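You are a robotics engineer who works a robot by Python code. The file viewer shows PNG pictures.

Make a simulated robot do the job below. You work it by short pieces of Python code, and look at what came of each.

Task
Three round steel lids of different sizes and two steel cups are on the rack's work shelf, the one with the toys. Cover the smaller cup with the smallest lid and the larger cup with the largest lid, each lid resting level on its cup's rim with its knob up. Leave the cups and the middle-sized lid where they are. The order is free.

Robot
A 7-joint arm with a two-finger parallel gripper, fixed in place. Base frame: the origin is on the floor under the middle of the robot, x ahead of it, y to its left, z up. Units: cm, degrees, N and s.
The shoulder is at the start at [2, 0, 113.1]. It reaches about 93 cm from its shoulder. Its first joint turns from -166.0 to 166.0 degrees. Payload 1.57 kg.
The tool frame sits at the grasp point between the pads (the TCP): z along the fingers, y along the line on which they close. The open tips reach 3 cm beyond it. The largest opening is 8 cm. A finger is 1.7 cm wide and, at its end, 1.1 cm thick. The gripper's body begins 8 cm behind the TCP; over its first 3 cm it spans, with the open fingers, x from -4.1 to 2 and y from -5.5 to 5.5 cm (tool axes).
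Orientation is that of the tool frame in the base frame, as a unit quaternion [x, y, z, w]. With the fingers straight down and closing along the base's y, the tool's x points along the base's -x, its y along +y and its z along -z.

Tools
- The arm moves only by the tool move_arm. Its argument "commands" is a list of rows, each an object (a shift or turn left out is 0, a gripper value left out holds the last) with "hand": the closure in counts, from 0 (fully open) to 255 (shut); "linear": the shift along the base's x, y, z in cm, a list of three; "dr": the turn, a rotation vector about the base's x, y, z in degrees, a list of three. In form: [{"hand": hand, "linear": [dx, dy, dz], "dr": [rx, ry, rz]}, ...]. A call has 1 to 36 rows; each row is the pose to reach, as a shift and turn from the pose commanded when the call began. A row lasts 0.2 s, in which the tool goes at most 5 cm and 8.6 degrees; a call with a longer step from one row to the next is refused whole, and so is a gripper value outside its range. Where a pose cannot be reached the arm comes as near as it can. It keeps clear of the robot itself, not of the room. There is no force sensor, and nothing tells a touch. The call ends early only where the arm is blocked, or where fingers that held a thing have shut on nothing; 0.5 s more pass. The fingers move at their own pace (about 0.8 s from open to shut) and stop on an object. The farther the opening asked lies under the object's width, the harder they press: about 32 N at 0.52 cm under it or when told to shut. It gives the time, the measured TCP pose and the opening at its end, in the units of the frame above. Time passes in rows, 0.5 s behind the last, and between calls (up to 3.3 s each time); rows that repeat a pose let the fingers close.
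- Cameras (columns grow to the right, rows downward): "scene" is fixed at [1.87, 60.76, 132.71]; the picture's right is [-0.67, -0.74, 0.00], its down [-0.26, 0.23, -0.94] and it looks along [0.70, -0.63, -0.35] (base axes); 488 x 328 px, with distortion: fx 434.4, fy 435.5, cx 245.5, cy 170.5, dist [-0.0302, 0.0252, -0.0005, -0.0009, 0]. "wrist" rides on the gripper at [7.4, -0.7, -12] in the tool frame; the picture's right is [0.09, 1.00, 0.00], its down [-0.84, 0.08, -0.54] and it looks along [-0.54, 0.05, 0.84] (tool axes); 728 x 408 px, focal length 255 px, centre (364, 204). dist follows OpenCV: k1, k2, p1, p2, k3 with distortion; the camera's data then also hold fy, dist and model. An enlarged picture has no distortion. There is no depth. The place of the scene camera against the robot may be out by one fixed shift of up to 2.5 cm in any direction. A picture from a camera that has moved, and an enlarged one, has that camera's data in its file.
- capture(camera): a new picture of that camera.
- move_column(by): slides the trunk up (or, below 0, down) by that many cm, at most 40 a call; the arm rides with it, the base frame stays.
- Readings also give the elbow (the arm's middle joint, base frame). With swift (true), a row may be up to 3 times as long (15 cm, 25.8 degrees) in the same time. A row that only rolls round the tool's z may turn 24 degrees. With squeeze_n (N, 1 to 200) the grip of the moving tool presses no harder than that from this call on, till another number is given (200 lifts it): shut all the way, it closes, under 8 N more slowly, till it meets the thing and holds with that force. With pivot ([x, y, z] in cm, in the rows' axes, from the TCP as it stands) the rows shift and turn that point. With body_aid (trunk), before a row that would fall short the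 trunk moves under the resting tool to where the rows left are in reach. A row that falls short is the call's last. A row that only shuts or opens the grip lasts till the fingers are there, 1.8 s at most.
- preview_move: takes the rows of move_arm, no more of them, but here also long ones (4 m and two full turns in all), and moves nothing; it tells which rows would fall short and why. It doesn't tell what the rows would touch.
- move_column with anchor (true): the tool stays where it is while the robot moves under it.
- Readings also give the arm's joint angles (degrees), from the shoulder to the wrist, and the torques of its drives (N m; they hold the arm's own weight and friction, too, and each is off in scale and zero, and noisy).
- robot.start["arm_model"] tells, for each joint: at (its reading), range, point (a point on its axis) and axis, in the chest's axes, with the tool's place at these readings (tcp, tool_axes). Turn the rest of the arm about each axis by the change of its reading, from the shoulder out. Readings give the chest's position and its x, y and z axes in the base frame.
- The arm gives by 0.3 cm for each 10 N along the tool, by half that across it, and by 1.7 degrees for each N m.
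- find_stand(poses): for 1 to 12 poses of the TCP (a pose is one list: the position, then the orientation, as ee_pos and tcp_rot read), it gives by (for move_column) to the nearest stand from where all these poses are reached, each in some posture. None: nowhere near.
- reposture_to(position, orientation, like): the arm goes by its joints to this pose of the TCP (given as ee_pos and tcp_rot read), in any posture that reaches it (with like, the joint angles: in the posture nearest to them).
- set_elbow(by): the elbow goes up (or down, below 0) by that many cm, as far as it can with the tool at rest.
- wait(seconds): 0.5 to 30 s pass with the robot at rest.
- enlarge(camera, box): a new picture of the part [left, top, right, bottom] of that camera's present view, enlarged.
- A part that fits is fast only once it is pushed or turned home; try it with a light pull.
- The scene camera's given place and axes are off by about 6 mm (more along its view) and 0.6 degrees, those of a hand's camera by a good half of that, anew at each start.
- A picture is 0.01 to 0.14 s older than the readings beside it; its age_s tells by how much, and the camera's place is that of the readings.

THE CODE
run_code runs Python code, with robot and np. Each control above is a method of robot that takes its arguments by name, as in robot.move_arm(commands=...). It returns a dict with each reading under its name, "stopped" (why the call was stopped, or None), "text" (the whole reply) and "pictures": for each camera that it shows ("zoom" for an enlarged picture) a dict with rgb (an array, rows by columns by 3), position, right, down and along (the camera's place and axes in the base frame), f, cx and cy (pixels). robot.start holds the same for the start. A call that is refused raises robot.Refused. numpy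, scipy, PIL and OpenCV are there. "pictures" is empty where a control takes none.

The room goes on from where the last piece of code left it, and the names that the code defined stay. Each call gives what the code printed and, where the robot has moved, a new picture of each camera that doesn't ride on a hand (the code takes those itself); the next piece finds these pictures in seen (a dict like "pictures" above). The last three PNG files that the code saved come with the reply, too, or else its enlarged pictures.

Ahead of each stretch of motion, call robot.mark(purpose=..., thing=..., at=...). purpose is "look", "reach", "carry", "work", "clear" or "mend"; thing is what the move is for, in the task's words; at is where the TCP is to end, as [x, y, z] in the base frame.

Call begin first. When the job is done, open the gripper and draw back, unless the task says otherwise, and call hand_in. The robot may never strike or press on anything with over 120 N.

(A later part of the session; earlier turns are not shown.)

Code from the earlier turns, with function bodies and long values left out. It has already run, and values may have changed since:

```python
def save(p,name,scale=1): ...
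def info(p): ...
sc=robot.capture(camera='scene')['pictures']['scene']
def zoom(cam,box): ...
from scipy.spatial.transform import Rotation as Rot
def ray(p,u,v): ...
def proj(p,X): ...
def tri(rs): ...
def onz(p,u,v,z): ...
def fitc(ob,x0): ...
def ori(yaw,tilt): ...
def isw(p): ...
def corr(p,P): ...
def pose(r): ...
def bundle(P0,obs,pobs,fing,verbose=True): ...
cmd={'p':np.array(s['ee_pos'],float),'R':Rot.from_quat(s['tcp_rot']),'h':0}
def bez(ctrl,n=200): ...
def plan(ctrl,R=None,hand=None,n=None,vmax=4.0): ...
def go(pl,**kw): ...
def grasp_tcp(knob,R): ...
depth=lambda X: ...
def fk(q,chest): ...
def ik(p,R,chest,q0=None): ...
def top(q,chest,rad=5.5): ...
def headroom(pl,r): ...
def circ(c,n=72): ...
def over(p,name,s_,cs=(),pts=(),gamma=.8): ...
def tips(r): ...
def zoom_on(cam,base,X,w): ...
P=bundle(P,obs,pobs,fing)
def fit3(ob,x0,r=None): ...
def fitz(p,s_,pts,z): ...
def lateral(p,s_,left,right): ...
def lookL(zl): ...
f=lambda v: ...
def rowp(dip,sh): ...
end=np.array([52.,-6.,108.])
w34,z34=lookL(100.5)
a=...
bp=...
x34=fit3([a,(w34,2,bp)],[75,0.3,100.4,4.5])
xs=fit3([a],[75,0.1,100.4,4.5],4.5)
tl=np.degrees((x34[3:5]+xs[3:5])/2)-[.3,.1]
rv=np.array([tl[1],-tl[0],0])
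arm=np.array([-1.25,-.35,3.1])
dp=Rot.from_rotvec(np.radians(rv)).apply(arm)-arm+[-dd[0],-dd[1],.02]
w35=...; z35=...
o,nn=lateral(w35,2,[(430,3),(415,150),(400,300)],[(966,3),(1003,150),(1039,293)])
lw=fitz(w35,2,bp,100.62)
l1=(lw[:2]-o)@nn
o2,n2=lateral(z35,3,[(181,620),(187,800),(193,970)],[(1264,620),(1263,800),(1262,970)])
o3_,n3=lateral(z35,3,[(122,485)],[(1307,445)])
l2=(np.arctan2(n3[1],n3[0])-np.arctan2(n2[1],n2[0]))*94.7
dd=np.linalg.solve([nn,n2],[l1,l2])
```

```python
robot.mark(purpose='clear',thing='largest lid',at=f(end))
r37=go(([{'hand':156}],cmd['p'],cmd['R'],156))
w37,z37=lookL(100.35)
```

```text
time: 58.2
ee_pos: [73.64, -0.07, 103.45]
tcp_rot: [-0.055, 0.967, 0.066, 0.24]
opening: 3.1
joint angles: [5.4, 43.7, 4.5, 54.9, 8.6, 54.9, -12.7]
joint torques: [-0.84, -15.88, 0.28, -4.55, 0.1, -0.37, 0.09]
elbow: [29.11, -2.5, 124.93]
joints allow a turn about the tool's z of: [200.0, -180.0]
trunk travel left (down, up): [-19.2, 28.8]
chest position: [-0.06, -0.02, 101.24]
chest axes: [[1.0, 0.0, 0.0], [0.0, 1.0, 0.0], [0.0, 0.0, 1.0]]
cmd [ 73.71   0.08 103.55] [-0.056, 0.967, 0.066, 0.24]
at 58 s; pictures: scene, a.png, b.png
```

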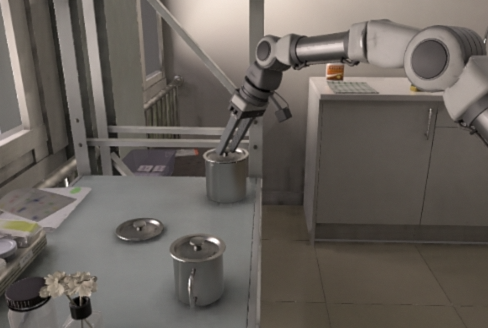

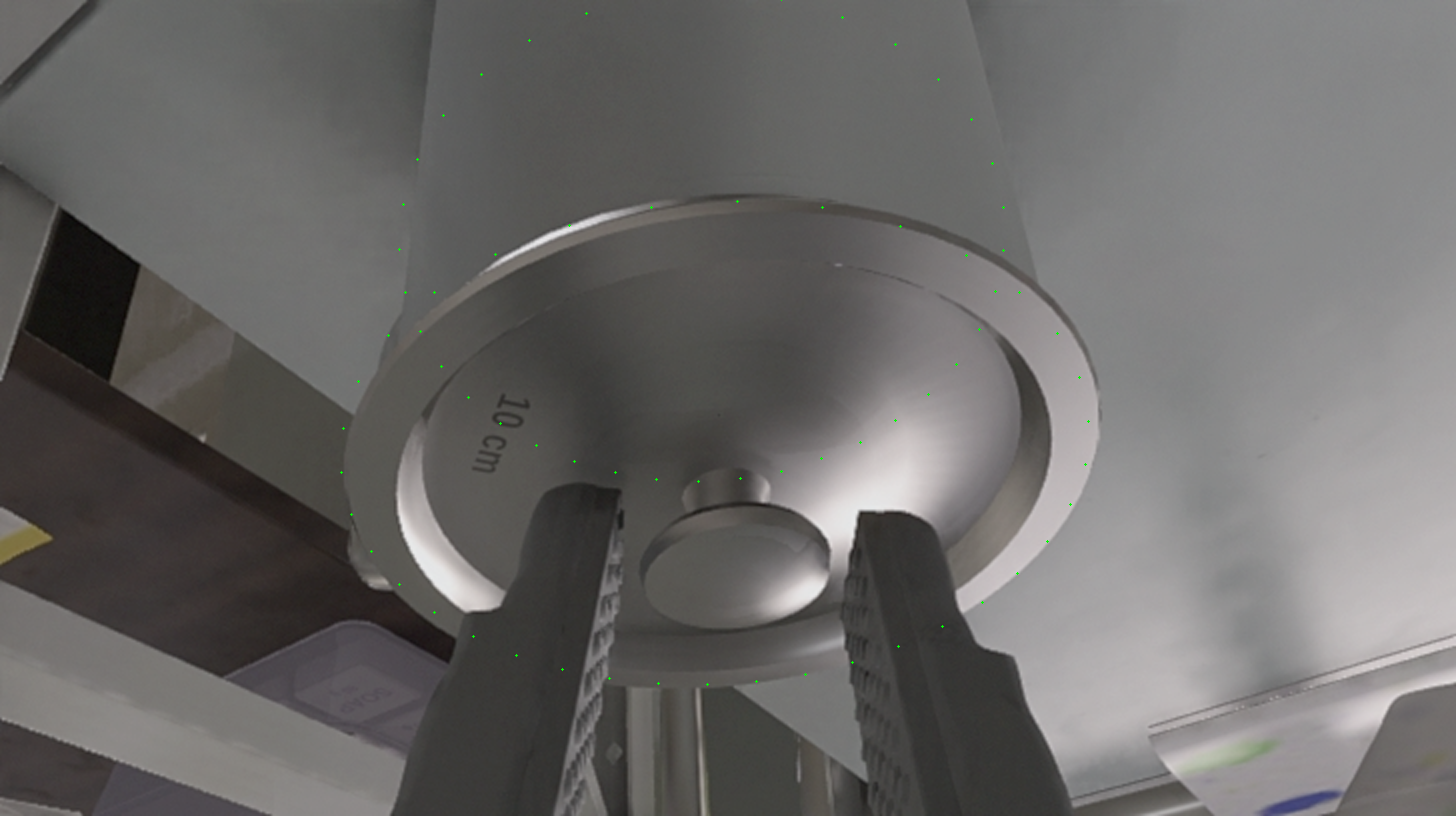

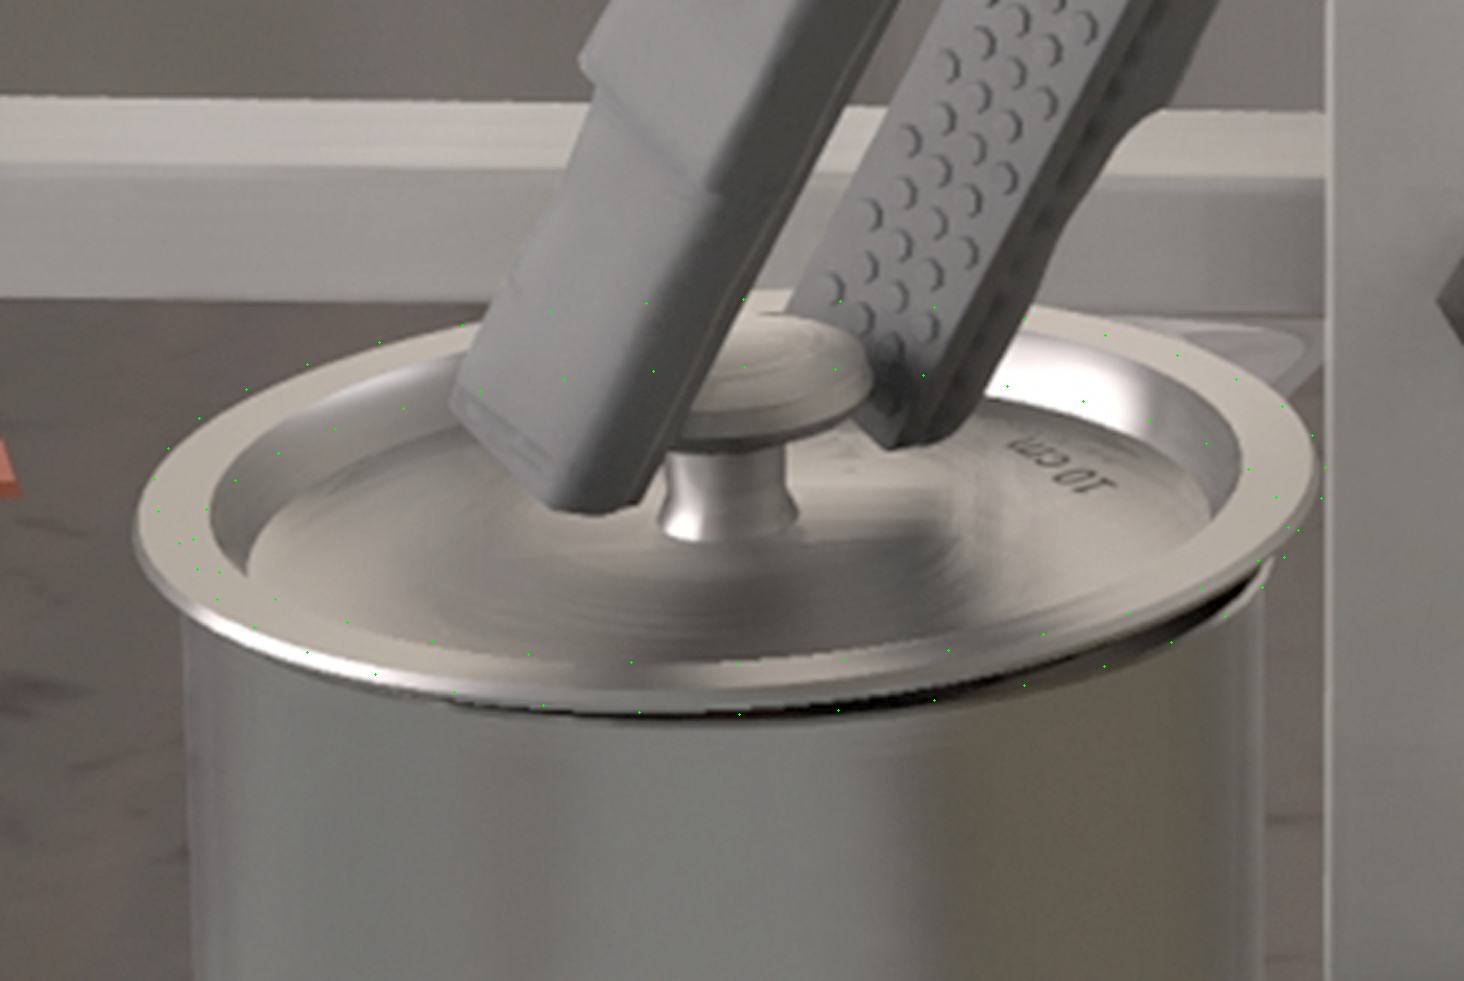

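```python
fit3([(z37,3,[(210,514),(230,469),(290,423),(380,382),(465,356),(1025,333),(1100,351),(1180,385),(1228,426),(1242,460),(1211,521),(1100,594),(950,638),(800,658),(650,663),(500,652),(350,621),(248,573)])],[75,.3,100.3,4.5],4.5)
c0=cmd['p'].copy(); tzc=cmd['R'].as_matrix()[:,2]
end=np.array([57.,-3.,107.])
pl=plan([c0-tzc*4.5,c0-tzc*4.5+[-1,0,0],np.array([66,-1.5,107.]),end],ori(8,26),hand=0,n=14)
for row in pl[0]:
    row['hand']=156
hs=[156,140,115,85,55,25,0]
for i,row in enumerate(pl[0][1:]): row['hand']=hs[min(i,len(hs)-1)]
hr=headroom(pl,r37); pv=robot.preview_move(commands=pl[0])['text']
print(np.array([[*r['linear'],r['hand']] for r in pl[0]])[:6],hr,pv)
if hr.max()<132.2 and 'every row' in pv:
    robot.mark(purpose='clear',thing='largest lid',at=f(end))
    r38=go(pl)
    zf1=zoom_on('scene',sc,P['cupL'][:3]+[0,0,.3],56); save(zf1,'a.png',3)
    zf2=zoom('scene',[60,135,335,320]); save(zf2,'b.png',2.5)
    wf=robot.capture(camera='wrist')['pictures']['wrist']; save(wf,'c.png',2)
```

```text
c [ 74.93   0.25 100.3 ] tilt [0.26 2.52] r 4.5 rms 0.036
[[ -0.12  -0.04   0.24 156.  ]
 [ -0.49  -0.16   0.89 156.  ]
 [ -1.13  -0.33   1.84 140.  ]
 [ -2.19  -0.57   2.84 115.  ]
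 [ -3.78  -0.87   3.43  85.  ]
 [ -5.63  -1.19   3.6   55.  ]] [127.   127.48 128.05 127.91 126.03 123.19   0.     0.     0.     0.
   0.     0.     0.     0.  ] every row is in reach
time: 61.5
ee_pos: [56.85, -3.25, 107.02]
tcp_rot: [-0.066, 0.972, 0.019, 0.225]
opening: 7.93
joint angles: [8.8, 14.2, 3.6, 95.1, 7.5, 45.6, -17.4]
joint torques: [-1.12, -9.84, 0.03, -4.68, -0.05, -0.28, 0.12]
elbow: [14.24, -1.68, 135.52]
joints allow a turn about the tool's z of: [200.0, -200.0]
trunk travel left (down, up): [-19.2, 28.8]
chest position: [-0.06, -0.02, 101.24]
chest axes: [[1.0, 0.0, 0.0], [0.0, 1.0, 0.0], [0.0, 0.0, 1.0]]
cmd [ 57.  -3. 107.] [-0.068, 0.972, 0.016, 0.224]
at 61 s; pictures: scene, a.png, b.png, c.png
```

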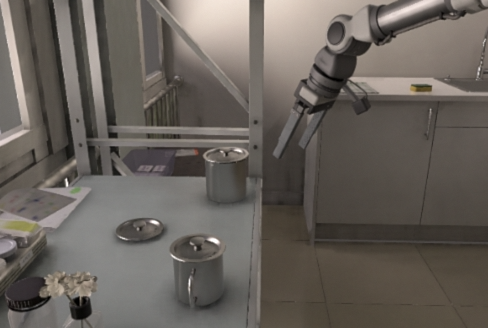

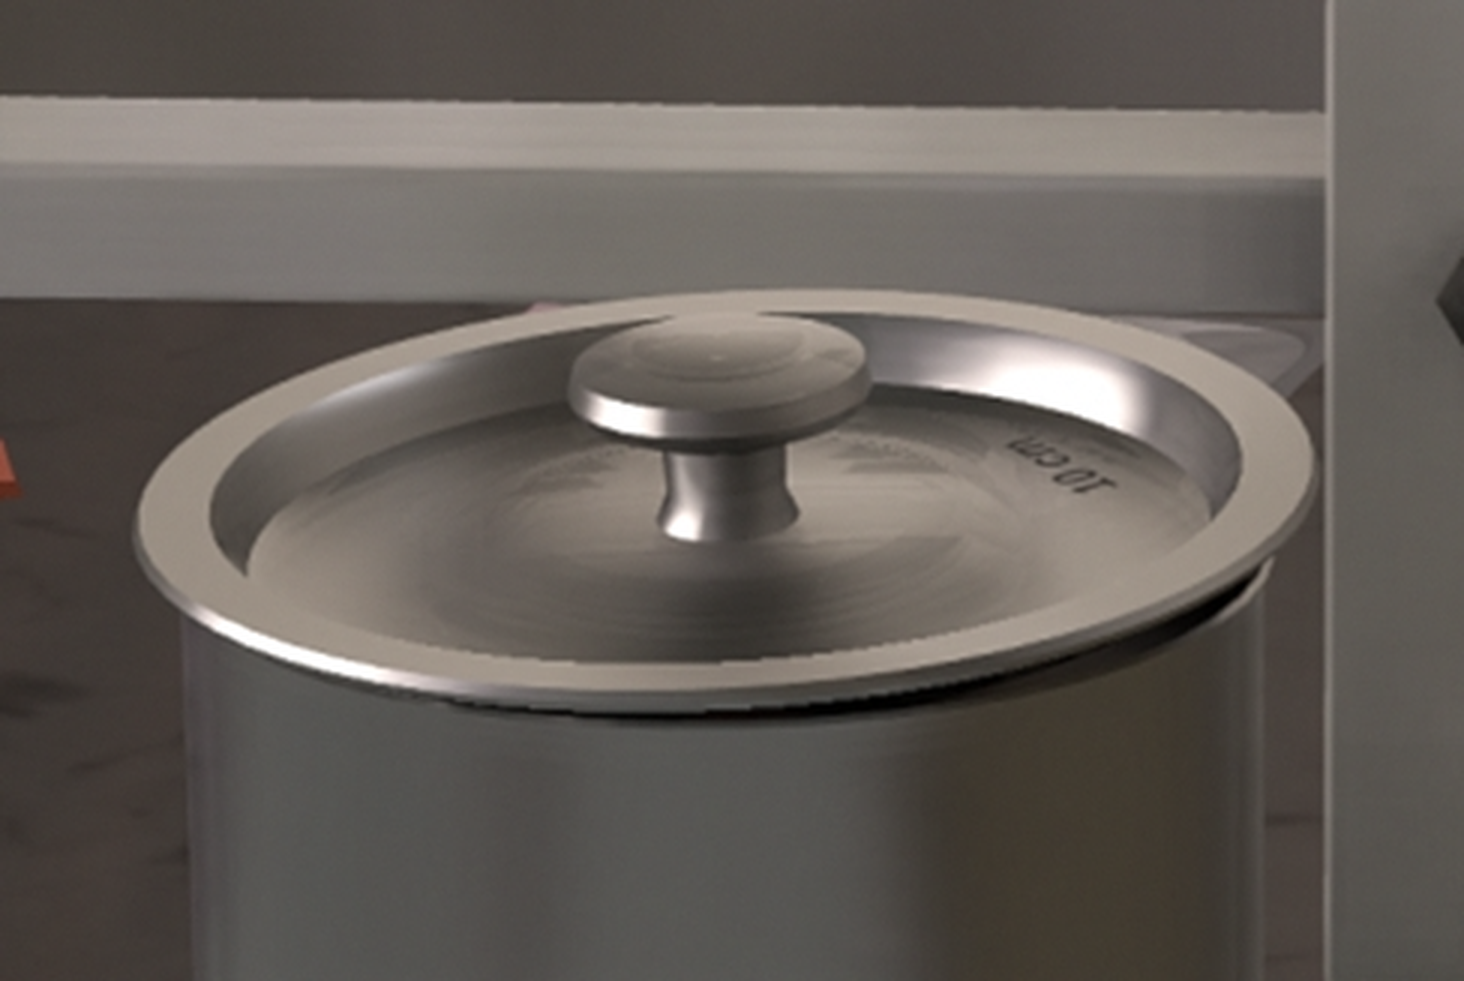

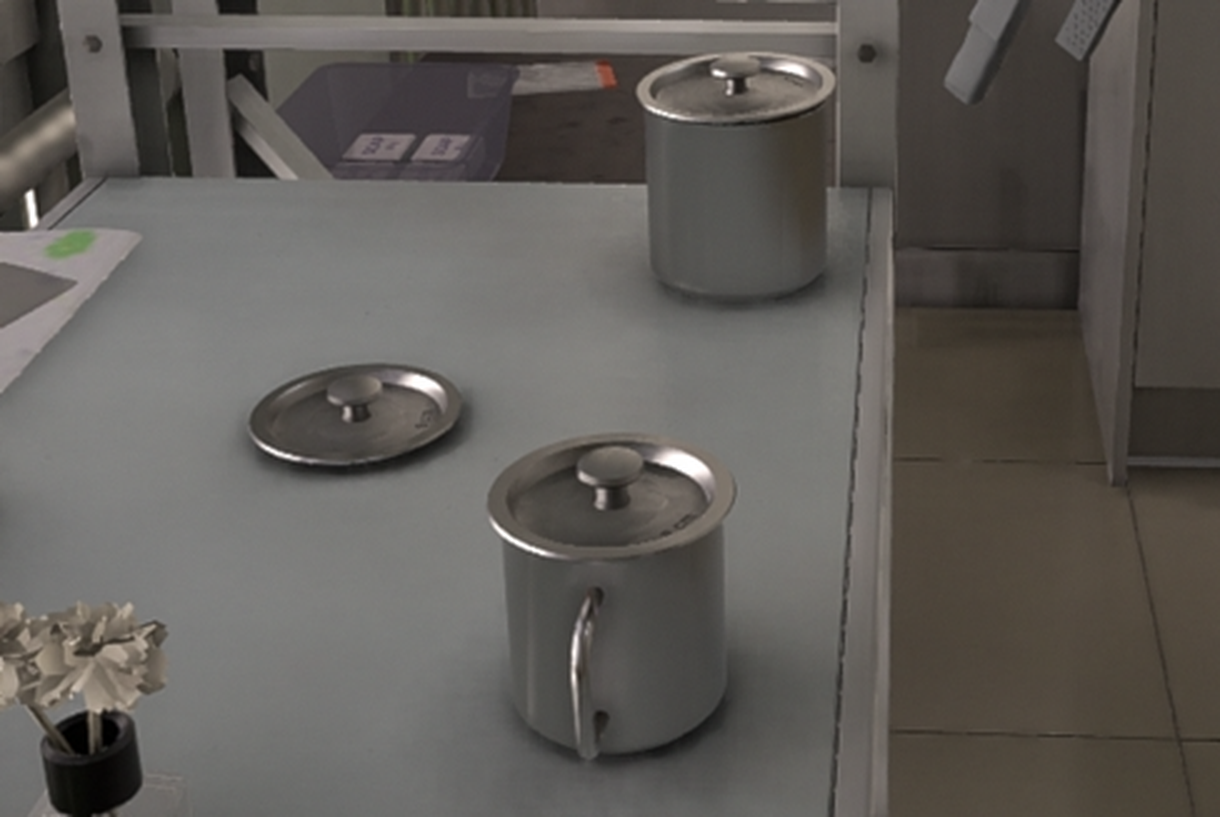

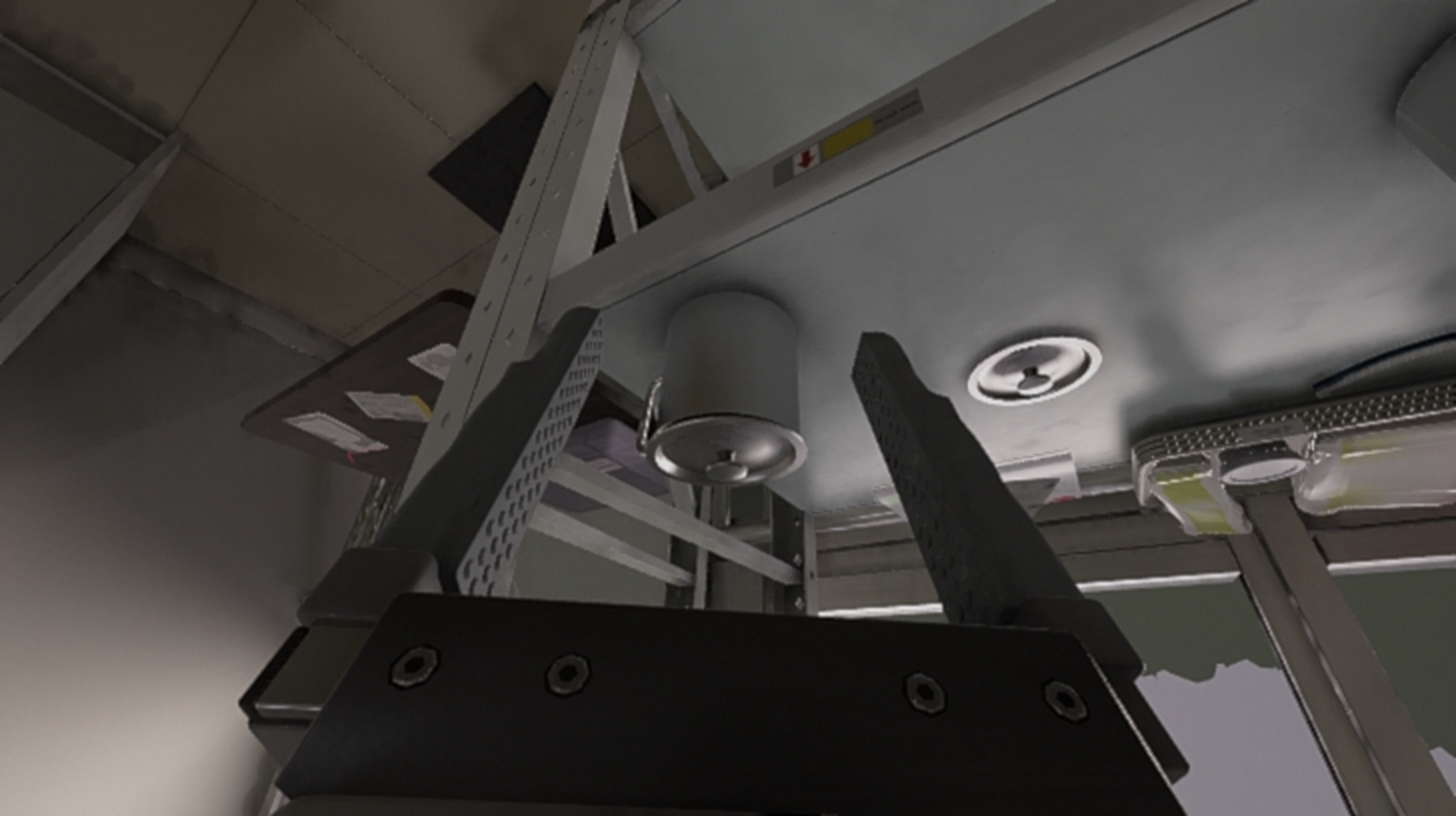

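Request:
hand_in()

```text
Handed in.
```

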